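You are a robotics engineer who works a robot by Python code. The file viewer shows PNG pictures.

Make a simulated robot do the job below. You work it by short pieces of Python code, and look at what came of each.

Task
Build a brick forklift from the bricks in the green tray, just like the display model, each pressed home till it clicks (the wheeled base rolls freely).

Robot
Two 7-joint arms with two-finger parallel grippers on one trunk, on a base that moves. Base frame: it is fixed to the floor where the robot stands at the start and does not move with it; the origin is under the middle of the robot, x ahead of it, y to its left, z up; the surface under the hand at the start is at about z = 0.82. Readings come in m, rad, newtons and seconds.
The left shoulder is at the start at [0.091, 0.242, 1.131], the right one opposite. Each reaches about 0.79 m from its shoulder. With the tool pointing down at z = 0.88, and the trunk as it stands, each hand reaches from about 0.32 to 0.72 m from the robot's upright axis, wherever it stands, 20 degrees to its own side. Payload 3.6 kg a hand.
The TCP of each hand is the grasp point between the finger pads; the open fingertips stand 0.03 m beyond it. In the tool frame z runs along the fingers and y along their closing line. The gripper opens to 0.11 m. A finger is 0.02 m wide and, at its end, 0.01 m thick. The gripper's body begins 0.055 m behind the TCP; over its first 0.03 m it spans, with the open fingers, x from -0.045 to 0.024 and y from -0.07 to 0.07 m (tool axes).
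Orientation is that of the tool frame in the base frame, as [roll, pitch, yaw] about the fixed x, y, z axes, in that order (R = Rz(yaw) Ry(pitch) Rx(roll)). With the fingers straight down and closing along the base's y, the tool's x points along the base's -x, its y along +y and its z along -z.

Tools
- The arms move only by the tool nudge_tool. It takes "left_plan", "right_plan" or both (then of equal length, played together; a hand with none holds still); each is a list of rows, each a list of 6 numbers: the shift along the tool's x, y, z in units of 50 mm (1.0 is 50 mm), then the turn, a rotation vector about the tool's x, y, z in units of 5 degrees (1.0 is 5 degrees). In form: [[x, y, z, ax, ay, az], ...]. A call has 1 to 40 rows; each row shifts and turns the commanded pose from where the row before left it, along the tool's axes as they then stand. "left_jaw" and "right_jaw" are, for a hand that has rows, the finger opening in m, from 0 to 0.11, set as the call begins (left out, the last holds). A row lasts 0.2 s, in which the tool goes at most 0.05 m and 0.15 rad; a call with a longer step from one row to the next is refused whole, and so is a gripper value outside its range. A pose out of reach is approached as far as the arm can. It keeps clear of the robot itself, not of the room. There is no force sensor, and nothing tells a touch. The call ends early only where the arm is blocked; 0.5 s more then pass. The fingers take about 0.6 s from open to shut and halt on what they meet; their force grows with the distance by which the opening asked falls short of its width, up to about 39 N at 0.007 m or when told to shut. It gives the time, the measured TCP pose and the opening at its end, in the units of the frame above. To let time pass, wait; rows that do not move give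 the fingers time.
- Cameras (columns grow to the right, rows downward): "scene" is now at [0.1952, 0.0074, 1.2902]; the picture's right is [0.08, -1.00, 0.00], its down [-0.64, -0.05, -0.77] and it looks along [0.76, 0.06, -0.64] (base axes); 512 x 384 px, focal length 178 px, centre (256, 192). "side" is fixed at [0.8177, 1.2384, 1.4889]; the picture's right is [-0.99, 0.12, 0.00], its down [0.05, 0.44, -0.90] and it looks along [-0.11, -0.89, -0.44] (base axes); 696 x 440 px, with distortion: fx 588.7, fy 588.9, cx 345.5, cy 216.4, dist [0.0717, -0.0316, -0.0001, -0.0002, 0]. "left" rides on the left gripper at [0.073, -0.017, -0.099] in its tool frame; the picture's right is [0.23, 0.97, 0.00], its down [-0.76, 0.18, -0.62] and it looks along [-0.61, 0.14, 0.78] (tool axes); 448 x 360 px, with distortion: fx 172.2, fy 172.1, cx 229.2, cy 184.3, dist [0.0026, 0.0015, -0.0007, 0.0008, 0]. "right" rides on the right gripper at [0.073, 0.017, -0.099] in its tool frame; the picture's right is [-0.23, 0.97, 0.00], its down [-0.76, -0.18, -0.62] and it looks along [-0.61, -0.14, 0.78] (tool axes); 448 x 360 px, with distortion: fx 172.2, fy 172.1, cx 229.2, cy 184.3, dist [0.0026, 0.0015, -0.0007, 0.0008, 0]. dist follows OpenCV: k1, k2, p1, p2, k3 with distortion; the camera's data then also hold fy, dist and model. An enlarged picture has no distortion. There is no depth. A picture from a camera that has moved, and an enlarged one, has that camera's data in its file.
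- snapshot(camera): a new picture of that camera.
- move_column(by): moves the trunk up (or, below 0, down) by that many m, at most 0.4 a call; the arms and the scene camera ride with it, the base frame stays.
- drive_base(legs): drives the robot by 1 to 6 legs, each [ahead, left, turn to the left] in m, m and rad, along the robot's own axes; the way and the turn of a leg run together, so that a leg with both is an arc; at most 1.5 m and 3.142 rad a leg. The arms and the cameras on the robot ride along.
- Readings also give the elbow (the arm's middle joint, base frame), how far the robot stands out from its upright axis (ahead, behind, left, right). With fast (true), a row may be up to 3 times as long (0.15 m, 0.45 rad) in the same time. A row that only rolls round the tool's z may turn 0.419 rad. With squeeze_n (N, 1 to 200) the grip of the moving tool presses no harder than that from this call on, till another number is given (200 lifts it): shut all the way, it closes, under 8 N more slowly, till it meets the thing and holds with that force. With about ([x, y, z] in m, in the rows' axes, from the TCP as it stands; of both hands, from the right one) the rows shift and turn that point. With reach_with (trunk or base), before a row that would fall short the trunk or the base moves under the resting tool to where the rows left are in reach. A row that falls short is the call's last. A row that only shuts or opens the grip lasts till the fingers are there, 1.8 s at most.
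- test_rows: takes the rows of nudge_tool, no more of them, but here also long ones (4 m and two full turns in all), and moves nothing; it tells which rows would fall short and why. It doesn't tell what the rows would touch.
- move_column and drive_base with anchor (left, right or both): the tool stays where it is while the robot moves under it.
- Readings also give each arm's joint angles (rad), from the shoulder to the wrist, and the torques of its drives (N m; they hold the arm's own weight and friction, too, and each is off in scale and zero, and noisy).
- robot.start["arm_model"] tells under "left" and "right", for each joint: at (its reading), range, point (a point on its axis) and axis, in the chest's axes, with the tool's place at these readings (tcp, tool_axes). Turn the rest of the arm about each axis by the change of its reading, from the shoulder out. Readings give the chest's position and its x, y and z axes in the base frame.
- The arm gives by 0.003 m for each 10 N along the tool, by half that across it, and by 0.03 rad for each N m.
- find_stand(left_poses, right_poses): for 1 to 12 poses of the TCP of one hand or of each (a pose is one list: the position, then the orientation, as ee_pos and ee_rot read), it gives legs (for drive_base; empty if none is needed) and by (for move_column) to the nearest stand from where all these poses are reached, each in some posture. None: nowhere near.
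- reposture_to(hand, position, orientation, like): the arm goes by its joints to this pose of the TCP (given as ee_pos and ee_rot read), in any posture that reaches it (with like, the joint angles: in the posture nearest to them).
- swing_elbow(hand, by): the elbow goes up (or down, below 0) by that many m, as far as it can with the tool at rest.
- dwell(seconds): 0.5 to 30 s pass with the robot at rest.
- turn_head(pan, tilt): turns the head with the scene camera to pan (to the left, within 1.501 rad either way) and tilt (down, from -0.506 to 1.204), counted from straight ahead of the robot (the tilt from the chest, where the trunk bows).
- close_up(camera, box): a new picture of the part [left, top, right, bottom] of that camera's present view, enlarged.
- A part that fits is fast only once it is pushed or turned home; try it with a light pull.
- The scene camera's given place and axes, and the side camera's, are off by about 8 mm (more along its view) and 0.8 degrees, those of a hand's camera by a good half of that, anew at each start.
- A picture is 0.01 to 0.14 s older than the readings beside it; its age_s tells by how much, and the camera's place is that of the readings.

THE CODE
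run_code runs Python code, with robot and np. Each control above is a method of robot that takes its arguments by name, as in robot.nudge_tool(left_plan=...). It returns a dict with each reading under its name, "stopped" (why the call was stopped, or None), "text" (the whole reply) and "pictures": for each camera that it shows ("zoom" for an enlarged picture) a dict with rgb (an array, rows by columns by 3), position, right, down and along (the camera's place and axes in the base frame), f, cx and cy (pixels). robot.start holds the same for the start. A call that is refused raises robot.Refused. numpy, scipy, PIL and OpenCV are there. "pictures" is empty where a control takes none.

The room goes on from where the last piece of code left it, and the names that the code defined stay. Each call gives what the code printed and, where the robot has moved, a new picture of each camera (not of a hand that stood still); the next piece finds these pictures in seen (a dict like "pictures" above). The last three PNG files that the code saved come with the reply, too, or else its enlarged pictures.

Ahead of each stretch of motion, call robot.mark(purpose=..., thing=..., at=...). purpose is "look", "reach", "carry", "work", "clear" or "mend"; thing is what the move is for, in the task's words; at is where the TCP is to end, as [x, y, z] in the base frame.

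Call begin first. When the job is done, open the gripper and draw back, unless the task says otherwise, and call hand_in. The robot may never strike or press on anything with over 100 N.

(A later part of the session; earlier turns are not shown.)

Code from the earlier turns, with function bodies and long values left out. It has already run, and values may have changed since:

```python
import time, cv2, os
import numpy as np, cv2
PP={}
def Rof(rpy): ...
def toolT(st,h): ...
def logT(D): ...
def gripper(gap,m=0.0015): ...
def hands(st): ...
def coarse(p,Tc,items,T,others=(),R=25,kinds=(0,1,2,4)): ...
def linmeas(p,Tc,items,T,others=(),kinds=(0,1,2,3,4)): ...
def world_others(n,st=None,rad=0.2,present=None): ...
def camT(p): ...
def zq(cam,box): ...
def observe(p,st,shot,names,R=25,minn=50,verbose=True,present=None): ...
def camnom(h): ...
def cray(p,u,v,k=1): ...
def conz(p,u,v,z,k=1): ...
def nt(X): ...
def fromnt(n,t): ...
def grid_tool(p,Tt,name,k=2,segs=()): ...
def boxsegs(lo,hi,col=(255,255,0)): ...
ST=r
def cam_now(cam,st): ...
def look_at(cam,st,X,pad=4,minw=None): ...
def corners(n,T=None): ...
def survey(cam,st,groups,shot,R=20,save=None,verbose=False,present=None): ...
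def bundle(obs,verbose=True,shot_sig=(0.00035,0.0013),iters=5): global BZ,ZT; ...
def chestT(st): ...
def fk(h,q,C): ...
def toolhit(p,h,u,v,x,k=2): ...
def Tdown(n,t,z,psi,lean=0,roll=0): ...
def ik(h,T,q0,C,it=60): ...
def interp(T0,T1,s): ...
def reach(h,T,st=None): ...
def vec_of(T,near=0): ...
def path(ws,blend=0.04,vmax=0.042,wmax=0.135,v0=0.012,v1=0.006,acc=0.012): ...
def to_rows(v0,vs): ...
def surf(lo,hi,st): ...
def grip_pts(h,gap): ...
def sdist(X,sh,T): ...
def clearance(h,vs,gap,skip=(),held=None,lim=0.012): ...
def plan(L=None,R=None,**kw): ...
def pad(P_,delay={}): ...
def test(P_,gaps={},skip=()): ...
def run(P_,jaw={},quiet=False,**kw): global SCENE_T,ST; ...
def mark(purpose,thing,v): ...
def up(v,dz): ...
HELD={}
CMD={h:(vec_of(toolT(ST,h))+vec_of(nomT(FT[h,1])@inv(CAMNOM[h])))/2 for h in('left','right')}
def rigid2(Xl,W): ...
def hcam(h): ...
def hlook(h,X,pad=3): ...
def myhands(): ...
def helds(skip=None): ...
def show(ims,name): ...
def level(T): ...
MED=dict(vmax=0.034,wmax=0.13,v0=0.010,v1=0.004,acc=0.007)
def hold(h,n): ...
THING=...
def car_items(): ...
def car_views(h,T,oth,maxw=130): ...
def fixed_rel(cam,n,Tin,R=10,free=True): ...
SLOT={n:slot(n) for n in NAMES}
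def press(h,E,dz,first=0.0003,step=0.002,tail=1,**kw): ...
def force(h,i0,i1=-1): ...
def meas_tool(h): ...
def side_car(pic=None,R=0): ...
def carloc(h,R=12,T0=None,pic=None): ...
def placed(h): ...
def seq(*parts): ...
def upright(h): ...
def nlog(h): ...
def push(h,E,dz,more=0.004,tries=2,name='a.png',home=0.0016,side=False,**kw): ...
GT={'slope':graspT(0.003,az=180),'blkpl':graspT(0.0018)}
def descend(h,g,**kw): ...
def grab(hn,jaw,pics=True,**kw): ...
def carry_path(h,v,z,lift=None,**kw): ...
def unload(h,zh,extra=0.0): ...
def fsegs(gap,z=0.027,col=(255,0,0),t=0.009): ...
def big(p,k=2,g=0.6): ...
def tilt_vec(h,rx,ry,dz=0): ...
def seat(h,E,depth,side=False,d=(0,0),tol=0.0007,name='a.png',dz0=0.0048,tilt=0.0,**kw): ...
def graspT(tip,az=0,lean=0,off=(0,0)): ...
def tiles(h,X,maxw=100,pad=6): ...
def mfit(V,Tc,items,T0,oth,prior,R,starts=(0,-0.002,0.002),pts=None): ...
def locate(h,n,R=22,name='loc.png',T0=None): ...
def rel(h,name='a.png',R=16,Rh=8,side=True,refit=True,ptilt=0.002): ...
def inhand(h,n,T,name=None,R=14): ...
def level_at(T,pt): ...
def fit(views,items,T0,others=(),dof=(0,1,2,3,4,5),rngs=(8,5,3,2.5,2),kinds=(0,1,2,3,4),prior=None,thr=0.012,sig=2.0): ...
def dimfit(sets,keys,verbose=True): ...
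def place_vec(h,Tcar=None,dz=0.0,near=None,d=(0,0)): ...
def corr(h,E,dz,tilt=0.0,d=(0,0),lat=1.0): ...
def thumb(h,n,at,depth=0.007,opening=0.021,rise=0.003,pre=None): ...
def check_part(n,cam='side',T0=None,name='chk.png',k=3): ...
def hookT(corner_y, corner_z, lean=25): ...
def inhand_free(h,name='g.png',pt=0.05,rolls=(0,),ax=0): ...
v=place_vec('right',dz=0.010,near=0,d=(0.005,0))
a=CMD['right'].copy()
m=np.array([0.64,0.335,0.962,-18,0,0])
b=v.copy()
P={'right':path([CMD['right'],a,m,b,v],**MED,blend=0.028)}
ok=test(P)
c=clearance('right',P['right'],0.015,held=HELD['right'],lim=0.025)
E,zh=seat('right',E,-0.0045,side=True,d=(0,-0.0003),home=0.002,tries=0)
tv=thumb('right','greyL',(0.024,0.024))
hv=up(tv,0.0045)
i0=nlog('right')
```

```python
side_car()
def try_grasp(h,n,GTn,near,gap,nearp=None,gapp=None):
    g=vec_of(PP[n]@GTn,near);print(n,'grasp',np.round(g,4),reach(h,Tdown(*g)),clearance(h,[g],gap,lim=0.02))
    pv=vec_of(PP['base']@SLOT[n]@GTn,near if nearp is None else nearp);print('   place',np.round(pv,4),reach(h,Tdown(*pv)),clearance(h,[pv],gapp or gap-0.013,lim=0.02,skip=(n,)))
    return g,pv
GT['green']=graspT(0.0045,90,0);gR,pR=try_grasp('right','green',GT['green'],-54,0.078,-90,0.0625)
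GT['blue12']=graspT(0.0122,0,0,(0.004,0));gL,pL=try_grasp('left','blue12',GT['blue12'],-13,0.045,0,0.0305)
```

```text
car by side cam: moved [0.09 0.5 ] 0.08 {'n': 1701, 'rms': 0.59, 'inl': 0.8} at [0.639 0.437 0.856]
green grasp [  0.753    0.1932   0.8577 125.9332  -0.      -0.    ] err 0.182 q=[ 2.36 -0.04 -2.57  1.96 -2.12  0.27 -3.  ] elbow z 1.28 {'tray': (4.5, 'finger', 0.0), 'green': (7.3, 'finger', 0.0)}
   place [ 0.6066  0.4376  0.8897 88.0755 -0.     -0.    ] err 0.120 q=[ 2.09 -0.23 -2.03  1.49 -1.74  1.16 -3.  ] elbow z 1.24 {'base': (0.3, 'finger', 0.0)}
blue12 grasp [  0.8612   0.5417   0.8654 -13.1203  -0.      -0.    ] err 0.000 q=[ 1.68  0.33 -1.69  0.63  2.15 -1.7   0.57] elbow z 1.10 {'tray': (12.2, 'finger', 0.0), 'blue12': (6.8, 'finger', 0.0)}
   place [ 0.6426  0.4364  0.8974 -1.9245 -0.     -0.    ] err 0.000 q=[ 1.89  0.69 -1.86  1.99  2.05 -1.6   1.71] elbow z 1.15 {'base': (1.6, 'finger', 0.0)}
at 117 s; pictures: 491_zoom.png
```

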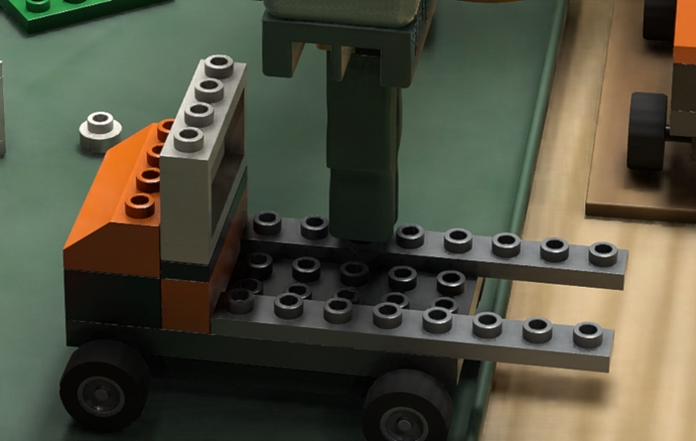

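```python
GT['green']=graspT(0.0046,-90,0);gR,pR=try_grasp('right','green',GT['green'],-54,0.078,-90,0.0625)
v0=CMD['right']
a=up(v0,0.06);a[0]-=0.0;m=np.array([0.66,0.30,0.95,-25,0,0]);hR=up(gR,0.032);b=up(hR,0.025)
hL=up(gL,0.032)
P={'right':path([v0,a,m,b,hR],**MED,blend=0.03),'left':path([CMD['left'],up(hL,0.03),hL],**MED,blend=0.02)}
ok=test(P,{'right':0.078,'left':0.045})
print([np.round(x,3) for x in P['right'][:5]])
```

```text
green grasp [  0.753    0.1932   0.8578 -54.0668  -0.      -0.    ] err 0.000 q=[ 1.81  0.32 -1.9   1.38 -1.91  1.5  -1.57] elbow z 1.13 {'tray': (4.6, 'finger', 0.0), 'green': (7.3, 'finger', 0.0)}
   place [  0.6066   0.4376   0.8898 -91.9245  -0.      -0.    ] err 0.000 q=[ 1.78 -0.29 -1.75  1.26 -2.01  1.68 -0.48] elbow z 1.13 {'base': (0.4, 'finger', 0.0)}
rows 14 every row is in reach
 clear right {'base': (2.9, 'finger', 3.5)}
 clear left {}
[array([ 0.611,  0.414,  0.902, -2.134,  0.   ,  0.   ]), array([ 0.611,  0.414,  0.92 , -2.141,  0.   ,  0.   ]), array([ 0.615,  0.407,  0.942, -3.644,  0.   ,  0.   ]), array([ 0.626,  0.38 ,  0.949, -8.913,  0.   ,  0.   ]), array([  0.638,   0.351,   0.95 , -14.748,   0.   ,   0.   ])]
at 117 s; pictures: scene, side
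```

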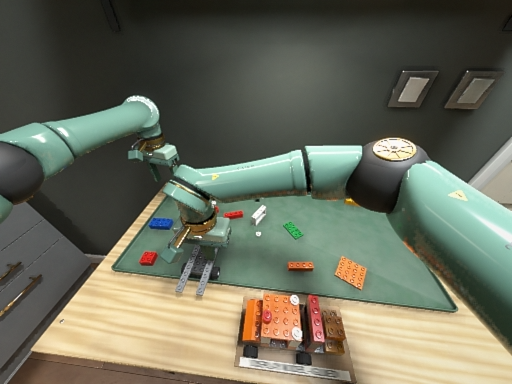

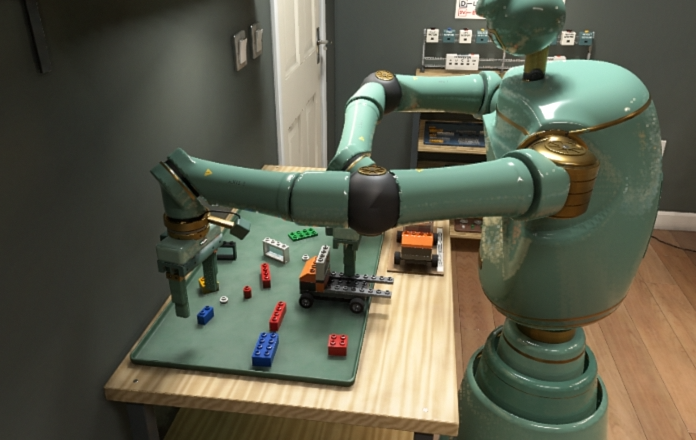

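```python
mark('clear',THING['greyL'],up(v0,0.022))
run({'right':[up(v0,0.008),up(v0,0.022)]},quiet=True)
v0=CMD['right'];a=up(v0,0.035);a[0]-=0.003;m=np.array([0.635,0.30,0.95,-25,0,0])
P={'right':path([v0,a,m,b,hR],**MED,blend=0.03),'left':path([CMD['left'],up(hL,0.03),hL],**MED,blend=0.02)}
c=clearance('right',P['right'],0.078,lim=0.02);print(c)
mark('reach',THING['green'],gR)
run(pad(P,{'left':4}),{'right':0.078,'left':0.045});time.sleep(0.3)
Tg=locate('right','green',name='l1.png');Tb=locate('left','blue12',name='l2.png')
```

```text
{'base': (12.9, 'finger', 3.0)}
right t=120.5 at [753.4 193.  888.5] [-54.07  -0.17  -0.09] meas-cmd [ 0.4  -0.22 -1.28] [-0.01 -0.17 -0.09] gap 0.0782 q [1.848, 0.333, -1.868, 1.405, -1.908, 1.567, -1.593] tq [17.54, 1.15, 5.84, -0.81, 0.01, -0.03, -0.06]
left t=120.5 at [860.1 541.6 896.9] [-13.11  -0.     0.26] meas-cmd [-1.05 -0.08 -0.48] [ 0.01 -0.    0.26] gap 0.045 q [1.721, 0.354, -1.656, 0.677, 2.175, -1.773, 0.623] tq [19.71, 0.1, 4.32, -0.52, -0.05, -0.04, 0.1]
right green shift (-11, -4) {'n': 371, 'rms': 0.6, 'inl': 0.82} d(n,t,z) [-2.23  0.18  0.63] rot [-0.    0.    0.09] | finger tip in its frame [-1.7   1.46 35.97]
left blue12 shift (-7, -6) {'n': 142, 'rms': 0.47, 'inl': 0.83} d(n,t,z) [-0.42 -1.13 -1.05] rot [-0.    0.01 -0.2 ] | finger tip in its frame [ 3.85 -1.18 45.25]
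at 120 s; pictures: scene, right, left, side, l1.png, l2.png
```

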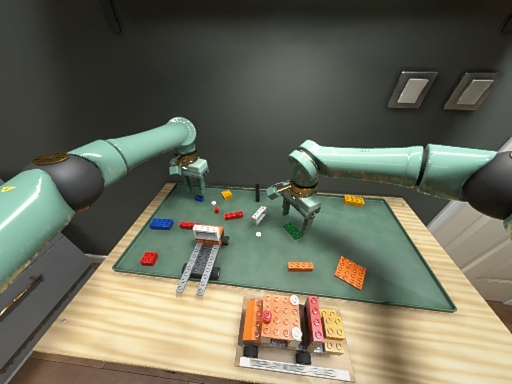

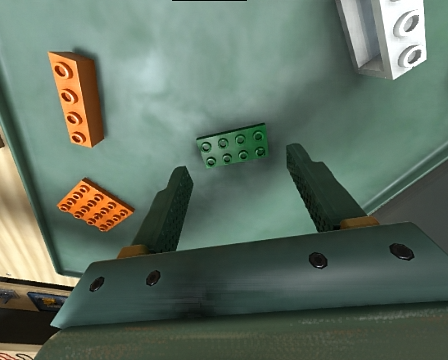

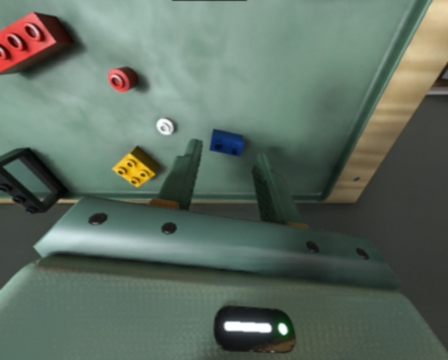

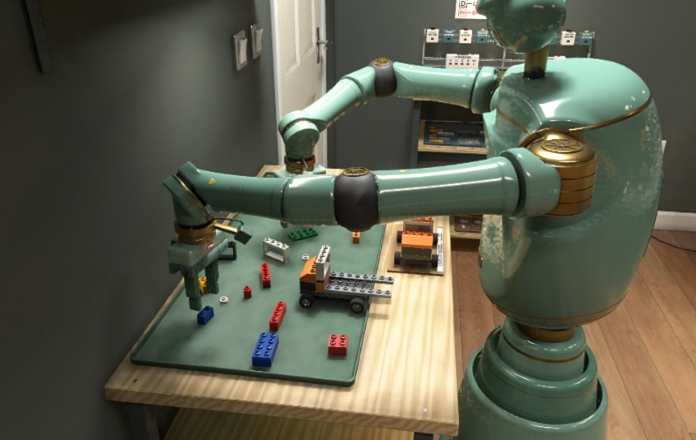

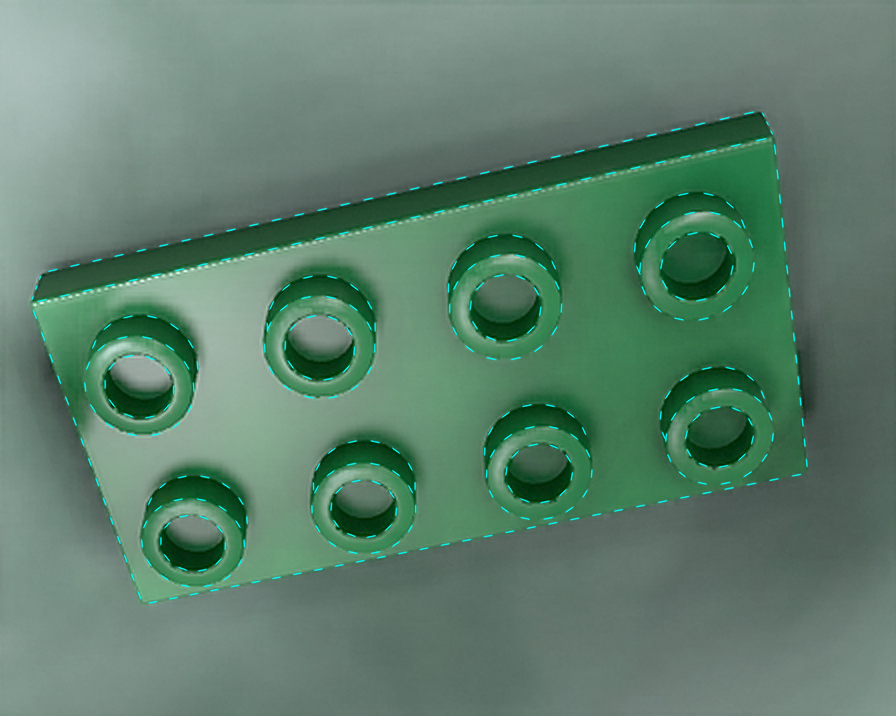

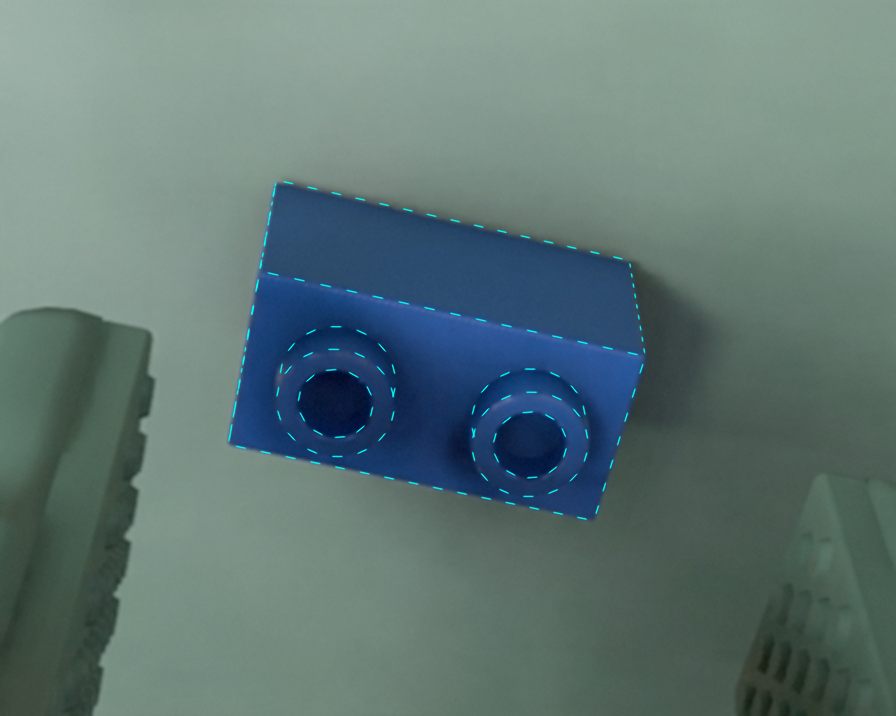

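```python
gR=vec_of(level(Tg)@GT['green'],-54);gL=vec_of(level(Tb)@GT['blue12'],-13)
mark('reach',THING['green']+' and '+THING['blue12'],gR)
run({'right':descend('right',gR),'left':descend('left',gL)});time.sleep(0.3)
Tg=locate('right','green',name='l1.png',T0=Tg,R=12);Tb=locate('left','blue12',name='l2.png',T0=Tb,R=12)
```

```text
right t=121.9 at [749.5 191.4 857.3] [-54.07  -0.17  -0.09] meas-cmd [-1.2 -2.  -1.1] [-0.1  -0.17 -0.09] gap 0.0782 q [1.789, 0.328, -1.881, 1.396, -1.936, 1.511, -1.564] tq [16.96, 1.19, 5.85, -0.57, 0.07, -0.01, -0.13]
left t=121.9 at [860.8 540.6 866.1] [-12.99  -0.06   0.21] meas-cmd [ 0.05 -0.03  1.77] [ 0.33 -0.06  0.21] gap 0.045 q [1.662, 0.332, -1.649, 0.632, 2.126, -1.707, 0.574] tq [19.82, -0.21, 4.08, -0.24, -0.13, 0.06, 0.12]
right green shift (4, -1) {'n': 373, 'rms': 0.55, 'inl': 0.84} d(n,t,z) [0.36 0.83 0.73] rot [ 0.01 -0.    0.13] | finger tip in its frame [0.78 0.46 3.87]
left blue12 shift (-1, -3) {'n': 136, 'rms': 0.8, 'inl': 0.62} d(n,t,z) [-0.33 -0.11 -0.14] rot [0.   0.   0.03] | finger tip in its frame [ 3.7  -0.18 12.34]
at 122 s; pictures: scene, right, left, side, l1.png, l2.png
```

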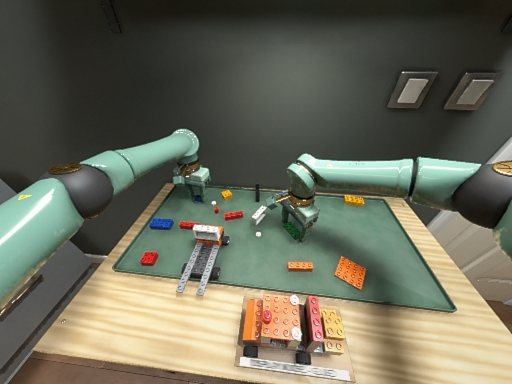

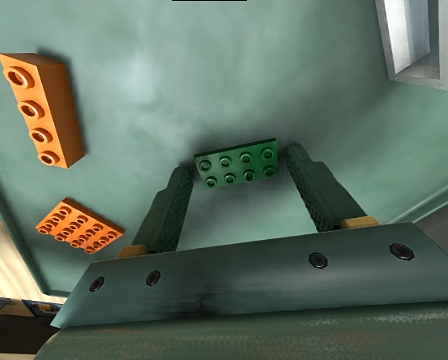

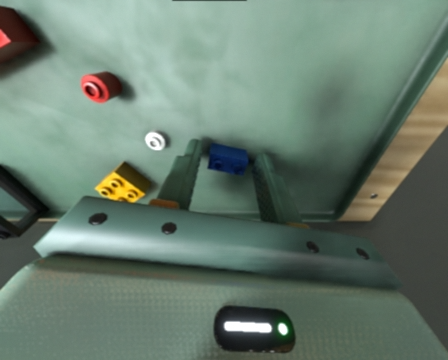

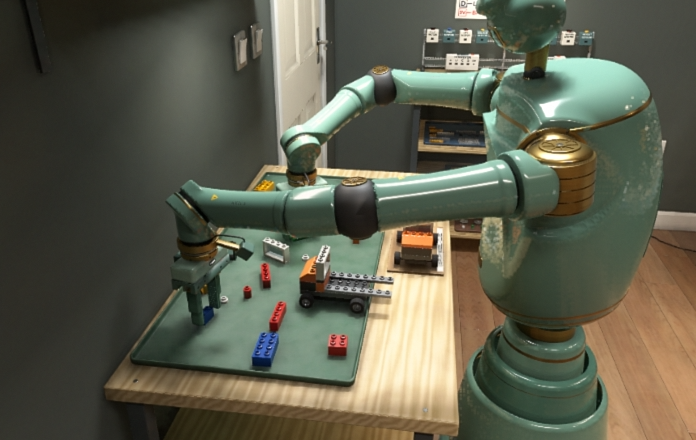

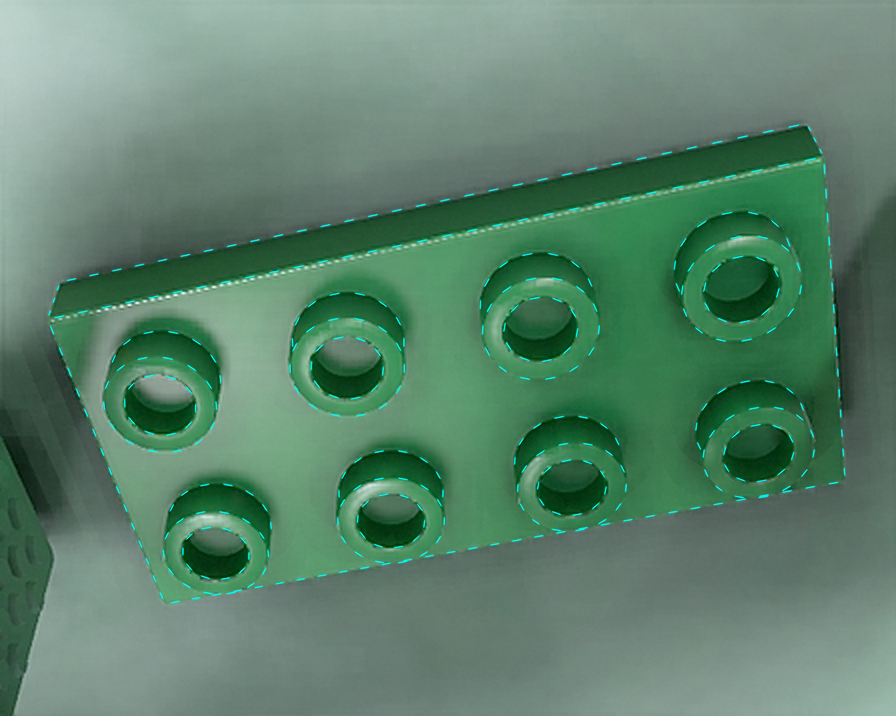

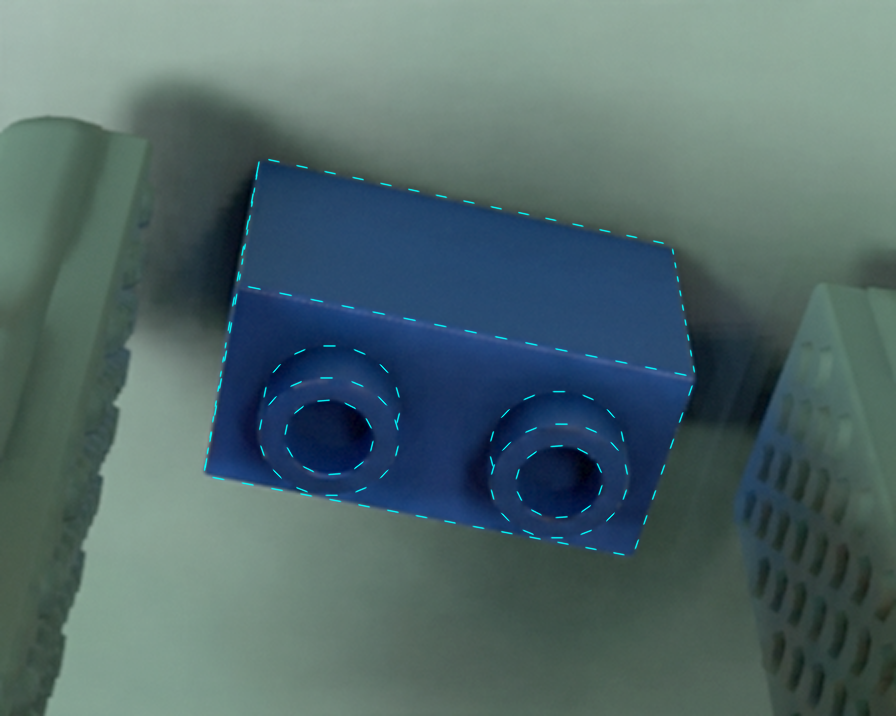

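```python
grab({'right':('green',Tg),'left':('blue12',Tb)},{'right':0.0,'left':0.0})
Th=inhand_free('right',name=None,rolls=(0,));Th2=inhand_free('left',name=None,rolls=(0,))
upright('right');upright('left')
v=place_vec('right',dz=0.014,near=-90,d=(0.006,0));print(v)
a=CMD['right'].copy();a[2]=0.94
m=np.array([0.62,0.34,0.955,-82,0,0]);b=v.copy();b[2]=0.945;b[0]-=0.008
P={'right':path([CMD['right'],a,m,b,v],**MED,blend=0.028)}
ok=test(P);c=clearance('right',P['right'],0.0625,held=HELD['right'],lim=0.025);print(c)
```

```text
right t=123.0 at [749.8 191.4 857.6] [-5.407e+01 -2.300e-01 -3.000e-02] meas-cmd [-0.98 -2.04 -0.8 ] [-0.1  -0.23 -0.03] gap 0.0627 q [1.789, 0.326, -1.881, 1.391, -1.932, 1.513, -1.567] tq [17.28, 1.18, 5.93, -0.67, 0.09, 0.02, -0.11]
left t=123.0 at [861.2 540.6 866.5] [-13.39  -0.06   0.26] meas-cmd [ 0.46 -0.03  2.17] [-0.07 -0.06  0.26] gap 0.0302 q [1.662, 0.326, -1.646, 0.623, 2.126, -1.71, 0.565] tq [19.22, -0.36, 4.14, -0.52, -0.08, -0.01, 0.09]
in hand right green (-6, 1) {'n': 341, 'rms': 0.51, 'inl': 0.84} p(mm)=[ 0.83 -0.23 32.41] rpy=[-179.95    0.    -90.05] tip above its foot 3.4
in hand left blue12 (2, 5) {'n': 91, 'rms': 0.83, 'inl': 0.59} p(mm)=[-4.38  0.21 41.07] rpy=[ 1.8e+02 -2.0e-02 -1.6e-01] tip above its foot 12.1
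0 {'n': 345, 'rms': 0.58, 'inl': 0.84} p(mm)=[ 0.79 -0.25 32.47] rpy=[-1.7979e+02  6.0000e-02 -9.0020e+01] tilt [ 0.21 -0.06] tip above foot 3.5
0 {'n': 92, 'rms': 0.74, 'inl': 0.69} p(mm)=[-4.54  0.3  41.16] rpy=[179.77  -0.35  -0.28] tilt [-0.23  0.35] tip above foot 12.2
[  0.60084676   0.43697052   0.9026494  -91.97335868  -0.
  -0.        ]
rows 15 every row is in reach
 clear right {'base': (5.0, 'held', 14.0)}
{'tray': (18.7, 'finger', 0.0), 'base': (5.0, 'held', 14.0)}
at 123 s; pictures: scene, right, left, side, g_right.png, g_left.png
```

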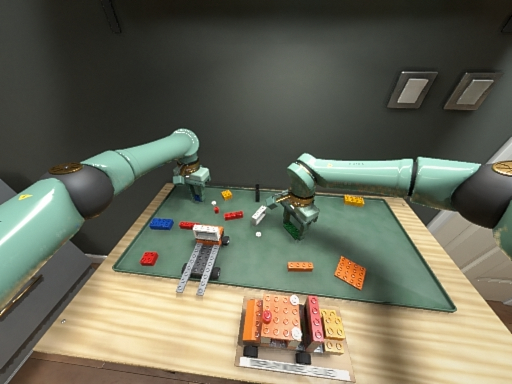

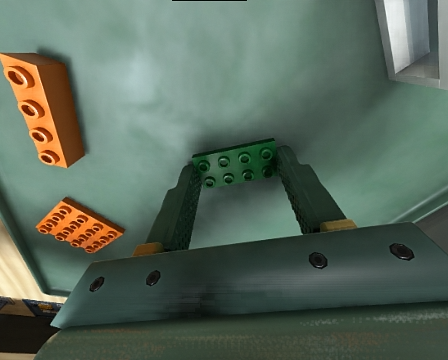

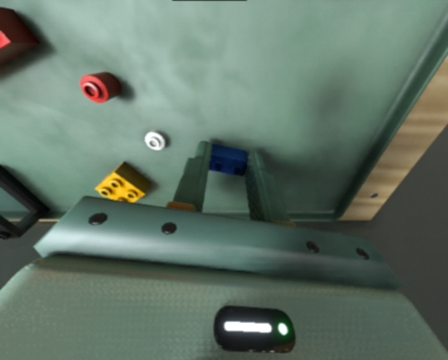

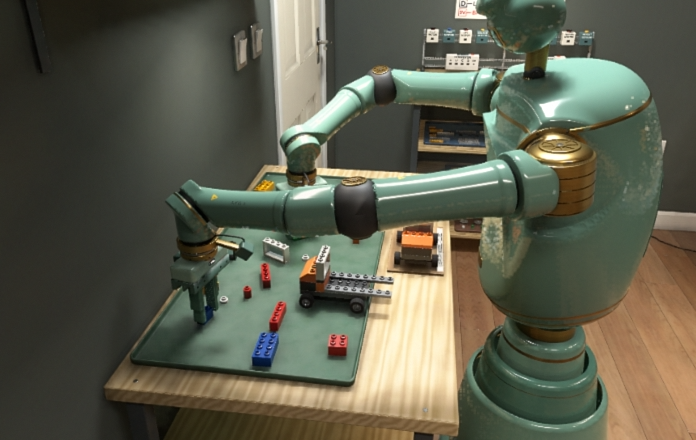

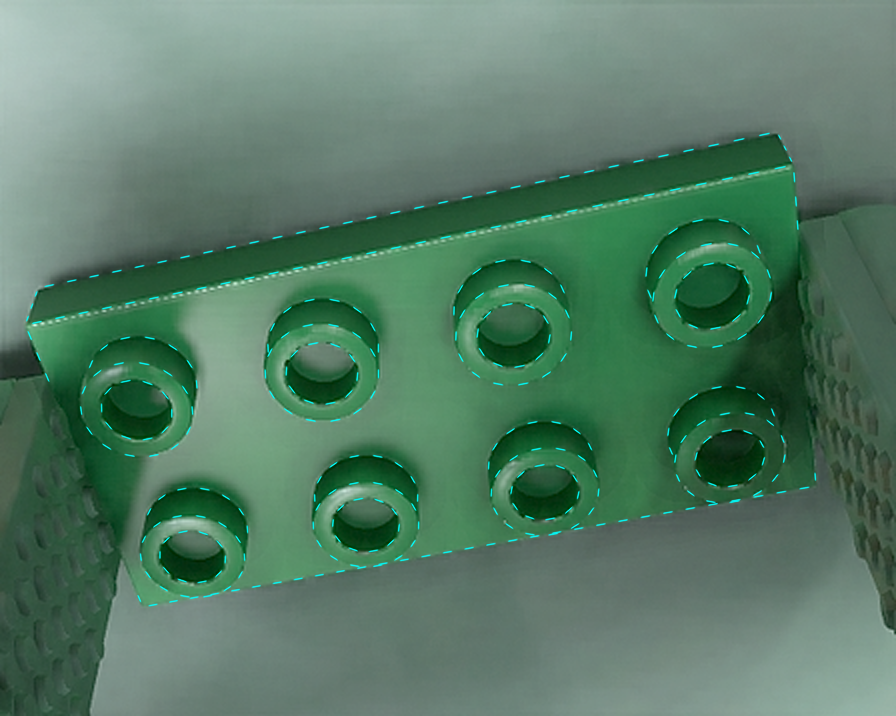

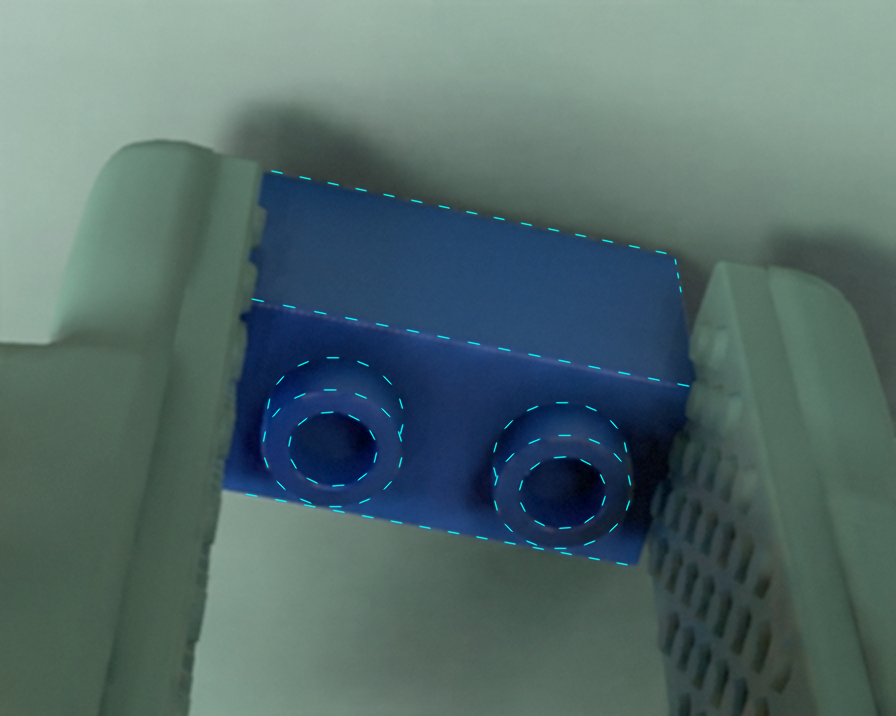

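```python
def armpts(h,q=None):
    Tt,P_,A_=fk(h,ST[h+'_joint angles'] if q is None else q,chestT(ST));return np.array([nt(p) for p in P_]),Tt
pl,_=armpts('left');print(np.round(pl,3))
def segdist(p,a,b):
    s=np.clip(np.dot(p-a,b-a)/np.dot(b-a,b-a),0,1);return np.linalg.norm(a+s*(b-a)-p)
w=np.array([v[0],v[1],v[2]+0.215]);d_=min(segdist(w,pl[3],pl[5]),segdist(w,pl[1],pl[3]));print(d_)
if d_>0.14:
    mark('carry',THING['green'],place_vec('right',near=-90))
    run(P);time.sleep(0.3)
    E=rel('right')
```

```text
[[0.279 0.444 1.133]
 [0.277 0.512 1.133]
 [0.365 0.544 1.124]
 [0.579 0.591 1.099]
 [0.675 0.594 1.086]
 [0.861 0.541 1.058]
 [0.861 0.541 1.003]]
0.1500024191197876
right t=126.4 at [600.7 437.2 900.5] [-91.95   0.23   0.26] meas-cmd [-0.14  0.25 -2.15] [0.03 0.23 0.26] gap 0.0627 q [1.792, -0.284, -1.728, 1.286, -2.019, 1.709, -0.475] tq [13.7, 0.8, 5.6, -0.41, -0.03, -0.06, -0.07]
 car in right (-6, 2) {'n': 1236, 'rms': 0.58, 'inl': 0.81} vs map: d [ 2.12 -0.54  1.48] rot [-0.37  0.47 -0.06]
 held green (0, 0) {'n': 354, 'rms': 0.67, 'inl': 0.79} moved in the grip [-0.    0.04  0.01] [-0.01  0.   -0.06] tip above its foot 3.4
 => hand cam: part - slot (mm) [ 3.78  0.54 12.82] rot (deg) [ 0.36 -0.47 -0.  ]
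 => side cam: part - slot (mm) [ 3.74  0.54 12.95] rot [ 0.36 -0.42  0.  ] 0.85 326 | car vs map [ 0.5  -0.39  0.37] [-0.    0.11  0.05] 0.72
at 126 s; pictures: scene, right, side, a.png
```

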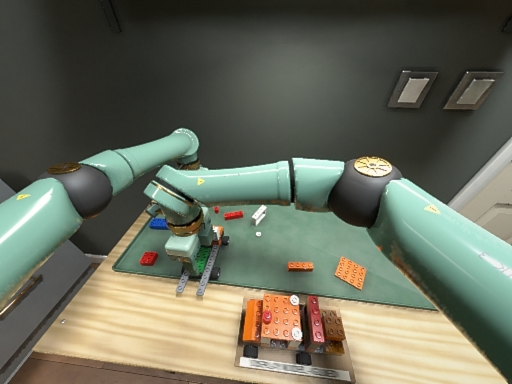

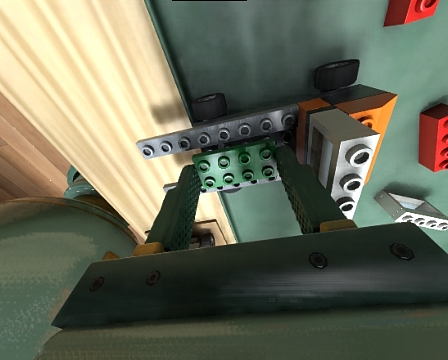

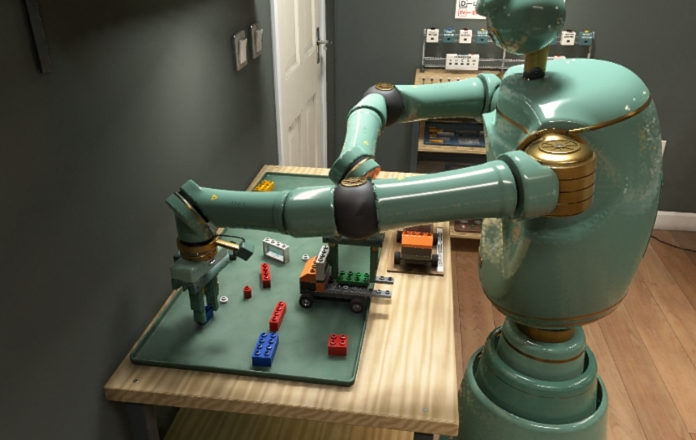

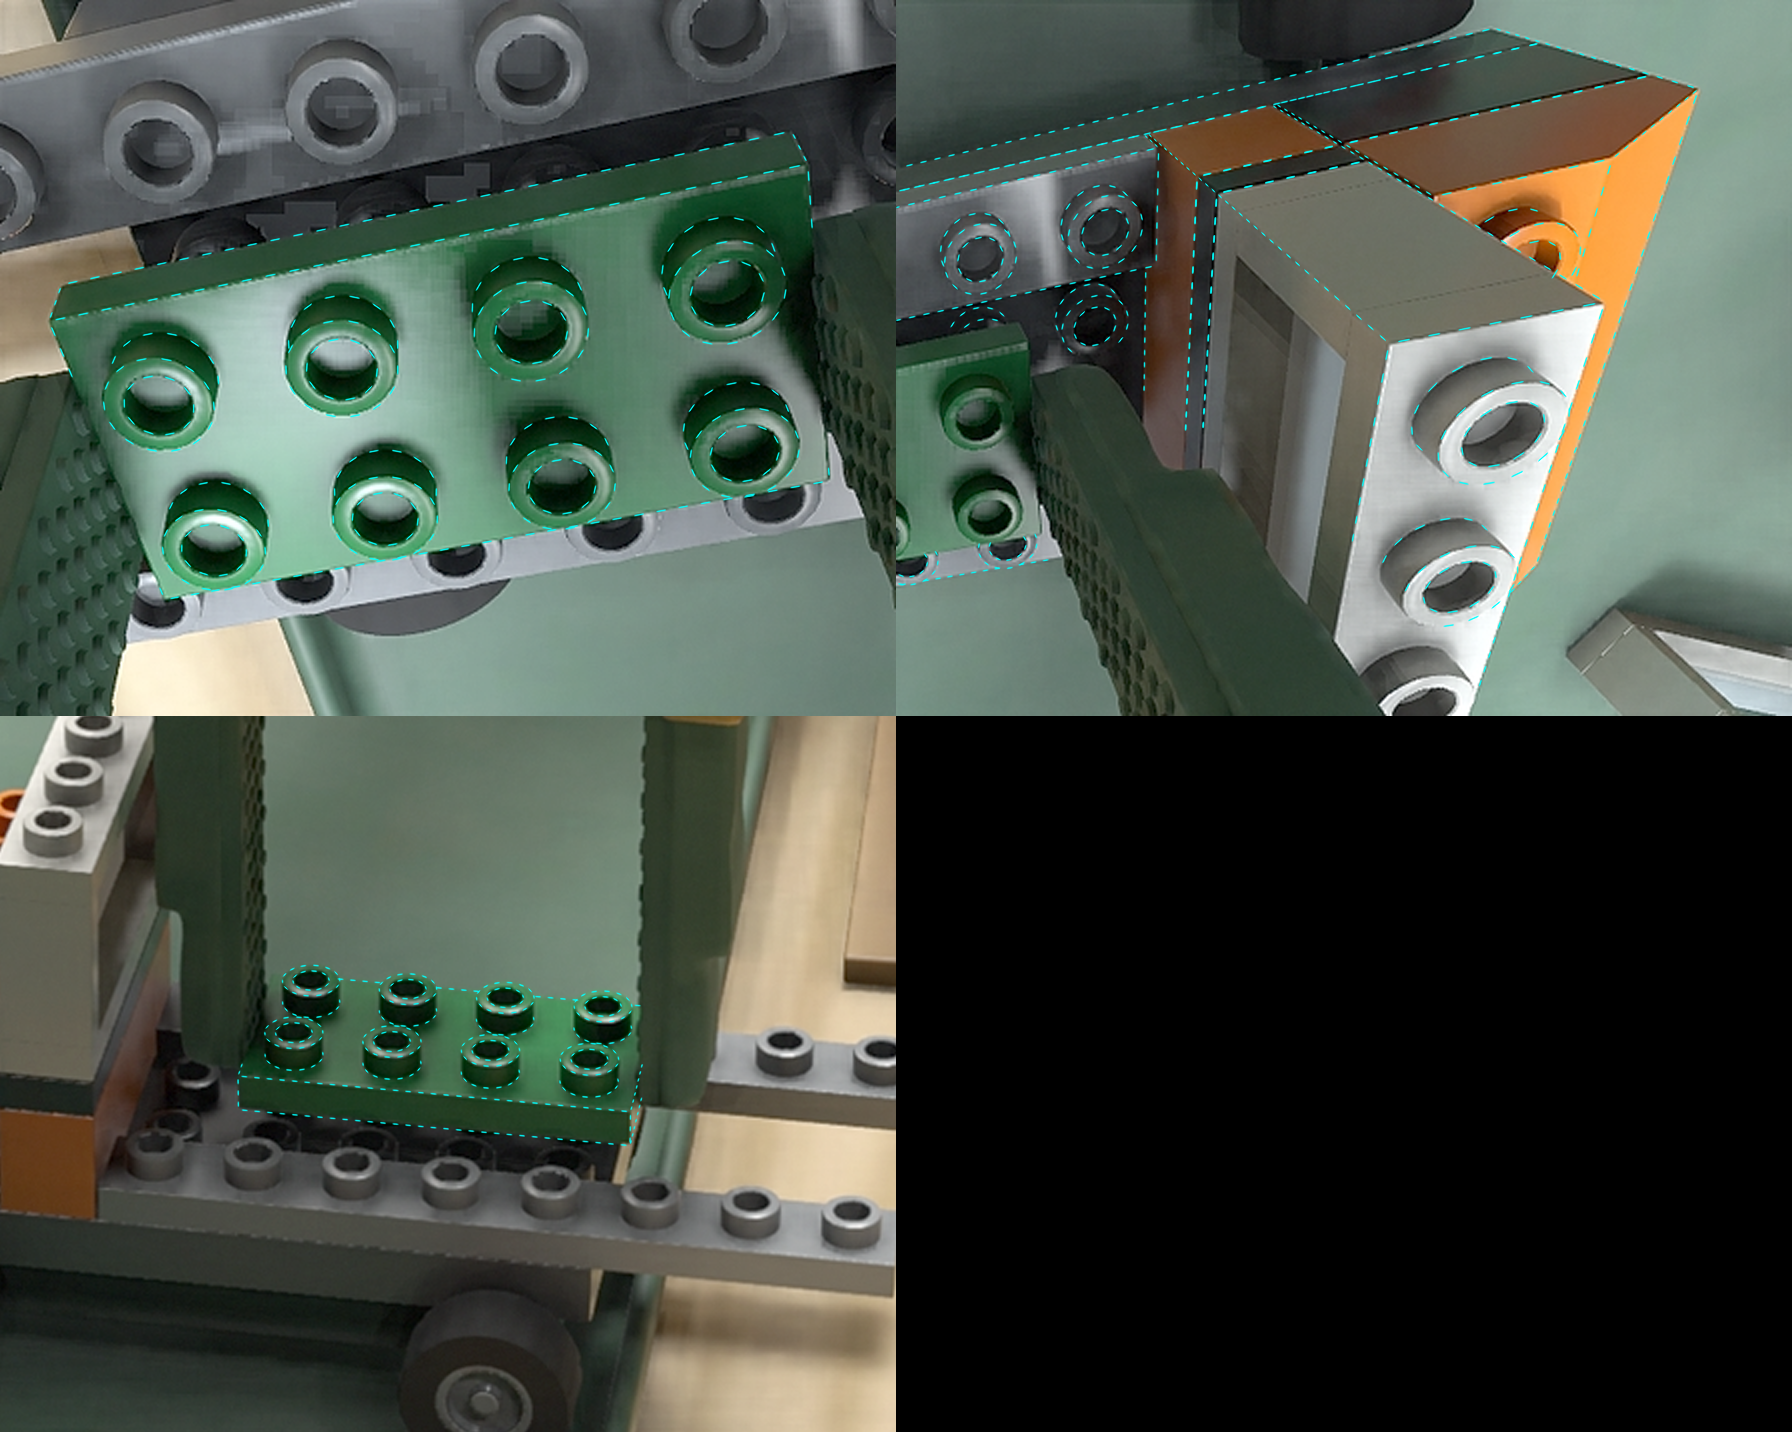

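```python
def goto(h,v,step=0.003,wait=0.25):
    n=max(1,int(np.ceil(np.linalg.norm((v-CMD[h])[:3])/step)))
    run({h:[CMD[h]+(v-CMD[h])*(i+1)/n for i in range(n)]+[v]},quiet=True);time.sleep(wait)
goto('right',corr('right',E,0.0073,tilt=0.7,lat=0.9))
E=rel('right',Rh=0)
```

```text
car in right (2, 3) {'n': 1511, 'rms': 0.62, 'inl': 0.77} vs map: d [ 2.55 -0.95  1.66] rot [-0.57  0.28 -0.11]
 held green 0 {'n': 351, 'rms': 0.7, 'inl': 0.77} moved in the grip [-0.02 -0.01  0.05] [-0.  0. -0.] tip above its foot 3.4
 => hand cam: part - slot (mm) [-0.01  0.49  7.04] rot (deg) [0.3  0.05 0.05]
 => side cam: part - slot (mm) [-0.02  0.49  7.11] rot [0.31 0.06 0.06] 0.89 322 | car vs map [ 0.47 -0.35  0.32] [-0.01  0.13  0.1 ] 0.75
at 128 s; pictures: scene, right, side, a.png
```

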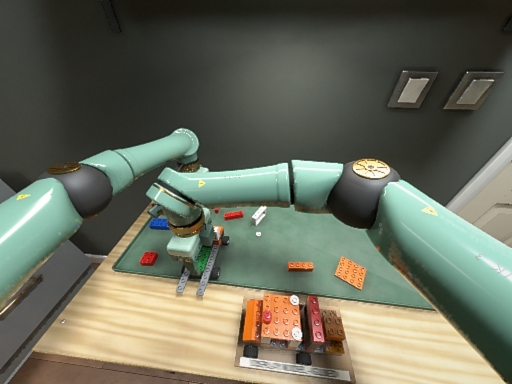

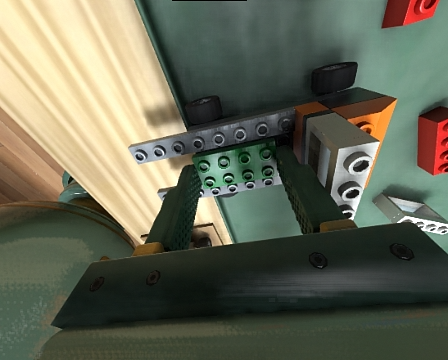

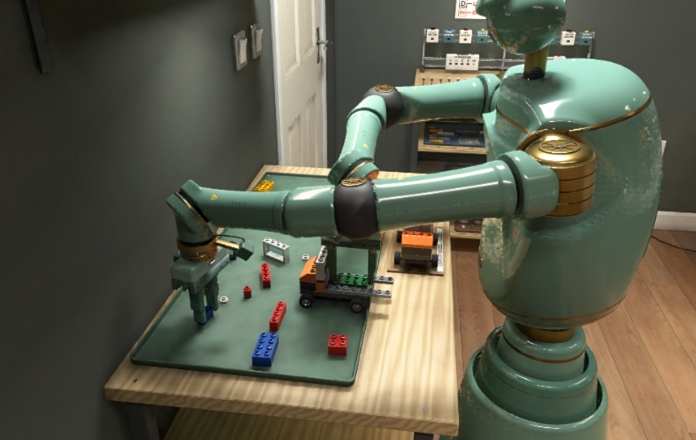

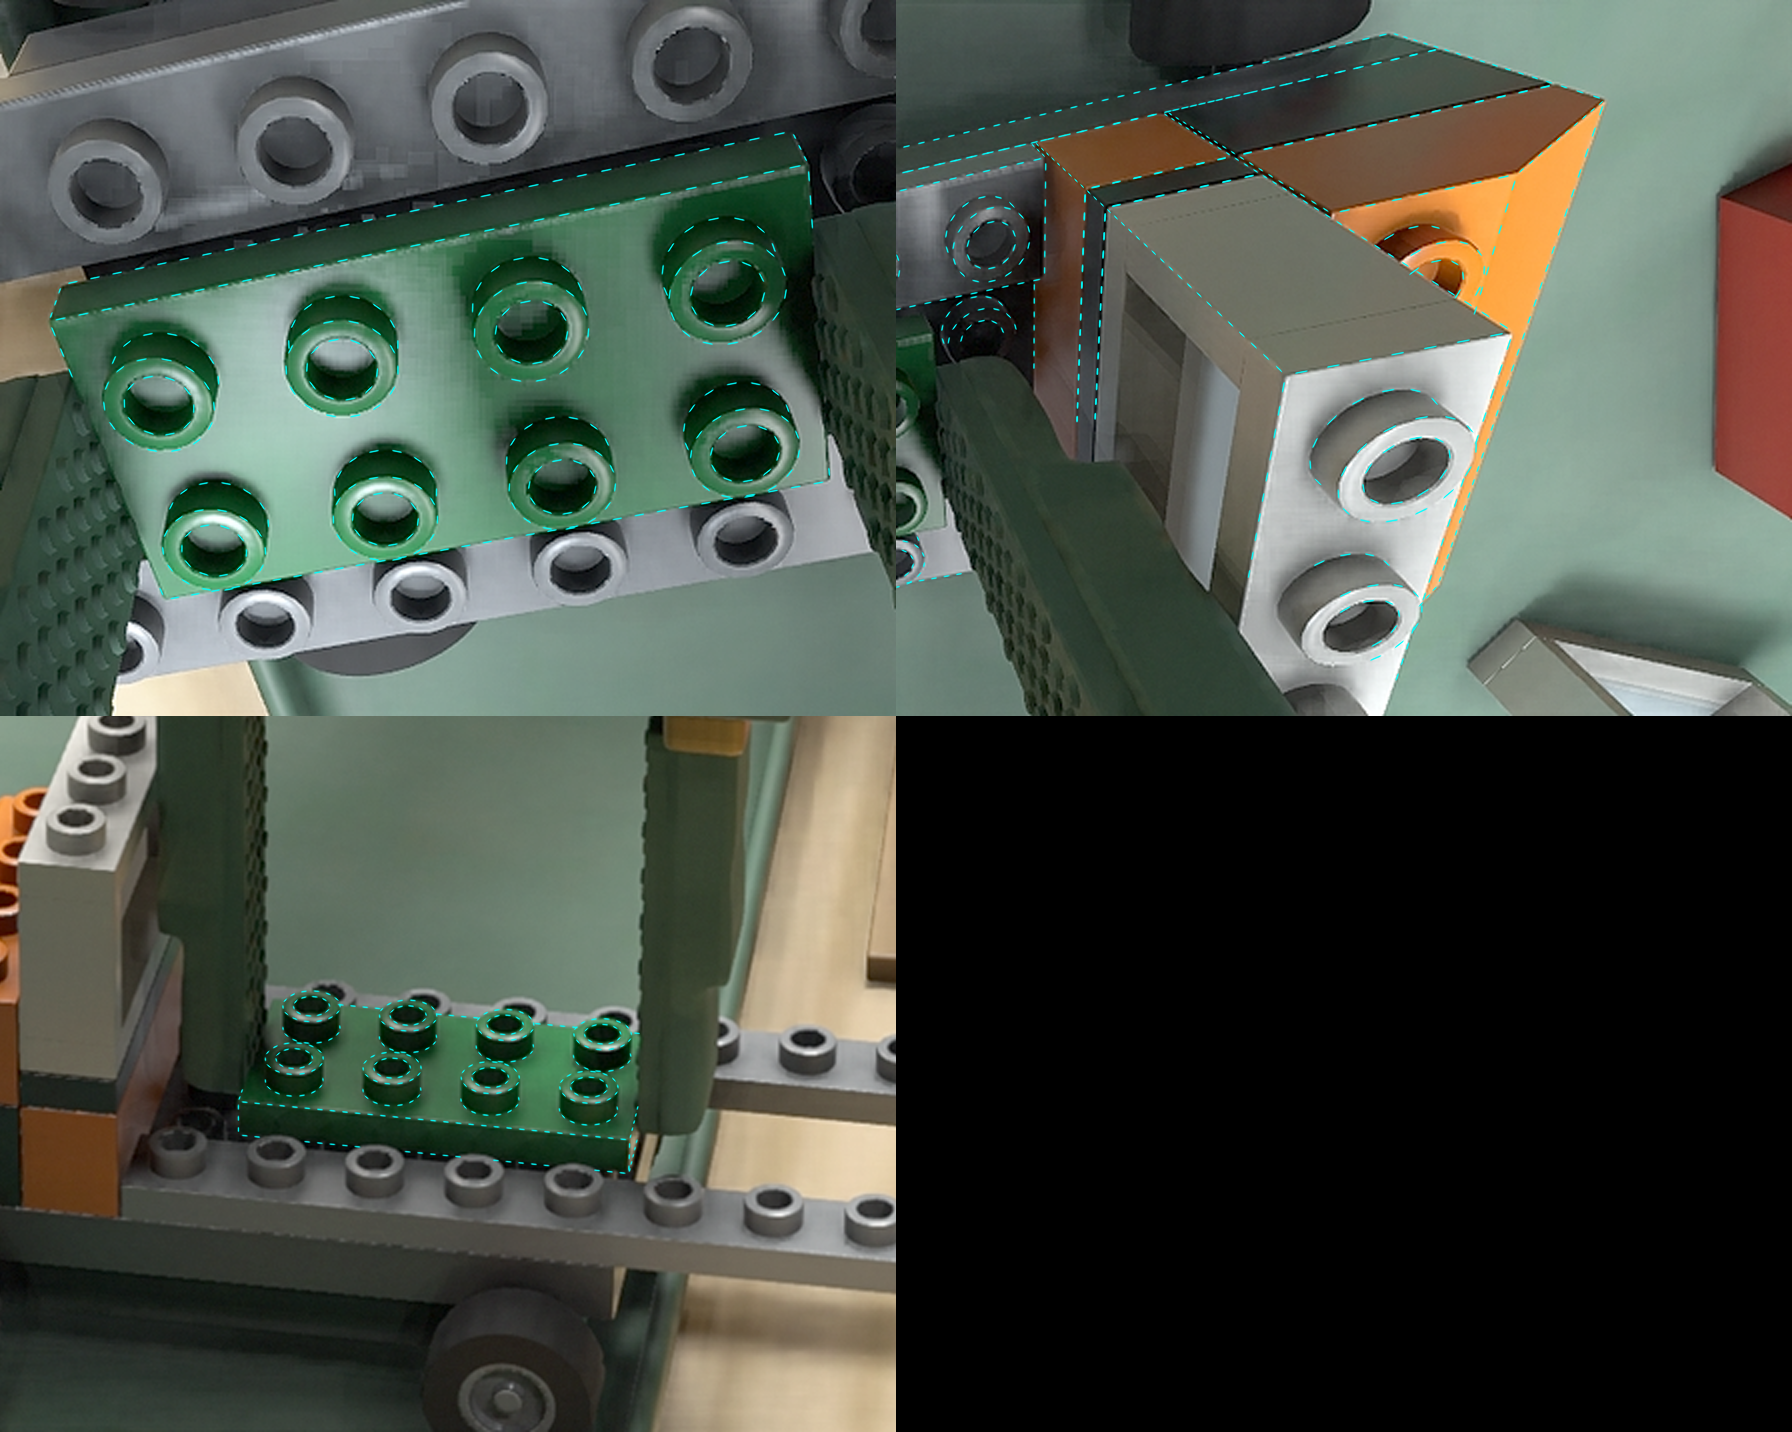

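```python
v1=corr('right',E,0.007,lat=1.1);v2=corr('right',E,0.0046,lat=1.1)
run({'right':[v1,v1,v2,v2]},quiet=True);time.sleep(0.25)
E=rel('right',Rh=0)
if np.abs(E[:2,3]).max()<0.0006 and E[2,3]<0.0058:
    E,zh=push('right',E,-0.0075,side=True,home=0.002,tries=0)
```

```text
car in right (1, -1) {'n': 1509, 'rms': 0.63, 'inl': 0.77} vs map: d [ 2.47 -1.16  1.41] rot [-0.3   0.37  0.17]
 held green 0 {'n': 353, 'rms': 0.68, 'inl': 0.77} moved in the grip [-0.   -0.03  0.02] [-0.    0.01  0.04] tip above its foot 3.3
 => hand cam: part - slot (mm) [0.09 0.01 4.91] rot (deg) [ 0.03 -0.03 -0.25]
 => side cam: part - slot (mm) [0.07 0.01 4.88] rot [ 0.03  0.   -0.25] 0.86 305 | car vs map [ 0.5  -0.36  0.33] [-0.    0.11  0.07] 0.74
right t=130.2 at [606.6 436.7 890.5] [-92.17  -0.11  -0.49] meas-cmd [ 2.45 -1.    8.22] [-0.32  0.14 -0.17] gap 0.0627 q [1.768, -0.288, -1.747, 1.269, -2.035, 1.679, -0.466] tq [8.2, -0.33, 0.37, -0.05, 0.12, -0.26, -0.03]
force [ 1.9  1.2 16.1] cmd dz -7.5
 car in right (12, -7) {'n': 1453, 'rms': 0.62, 'inl': 0.77} vs map: d [ 2.5  -1.23 -7.  ] rot [-0.27 -0.02  0.14]
 held green (0, 0) {'n': 321, 'rms': 0.67, 'inl': 0.79} moved in the grip [ 0.02 -0.05  0.06] [ 0.   -0.01 -0.  ] tip above its foot 3.3
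 => hand cam: part - slot (mm) [0.04 0.07 0.75] rot (deg) [ 0.    0.35 -0.04]
 => side cam: part - slot (mm) [-0.    0.07  0.79] rot [ 0.    0.37 -0.04] 0.92 282 | car vs map [-0.23 -0.5   0.32] [-0.    0.11 -0.13] 0.74
at 130 s; pictures: scene, right, side, a.png
```

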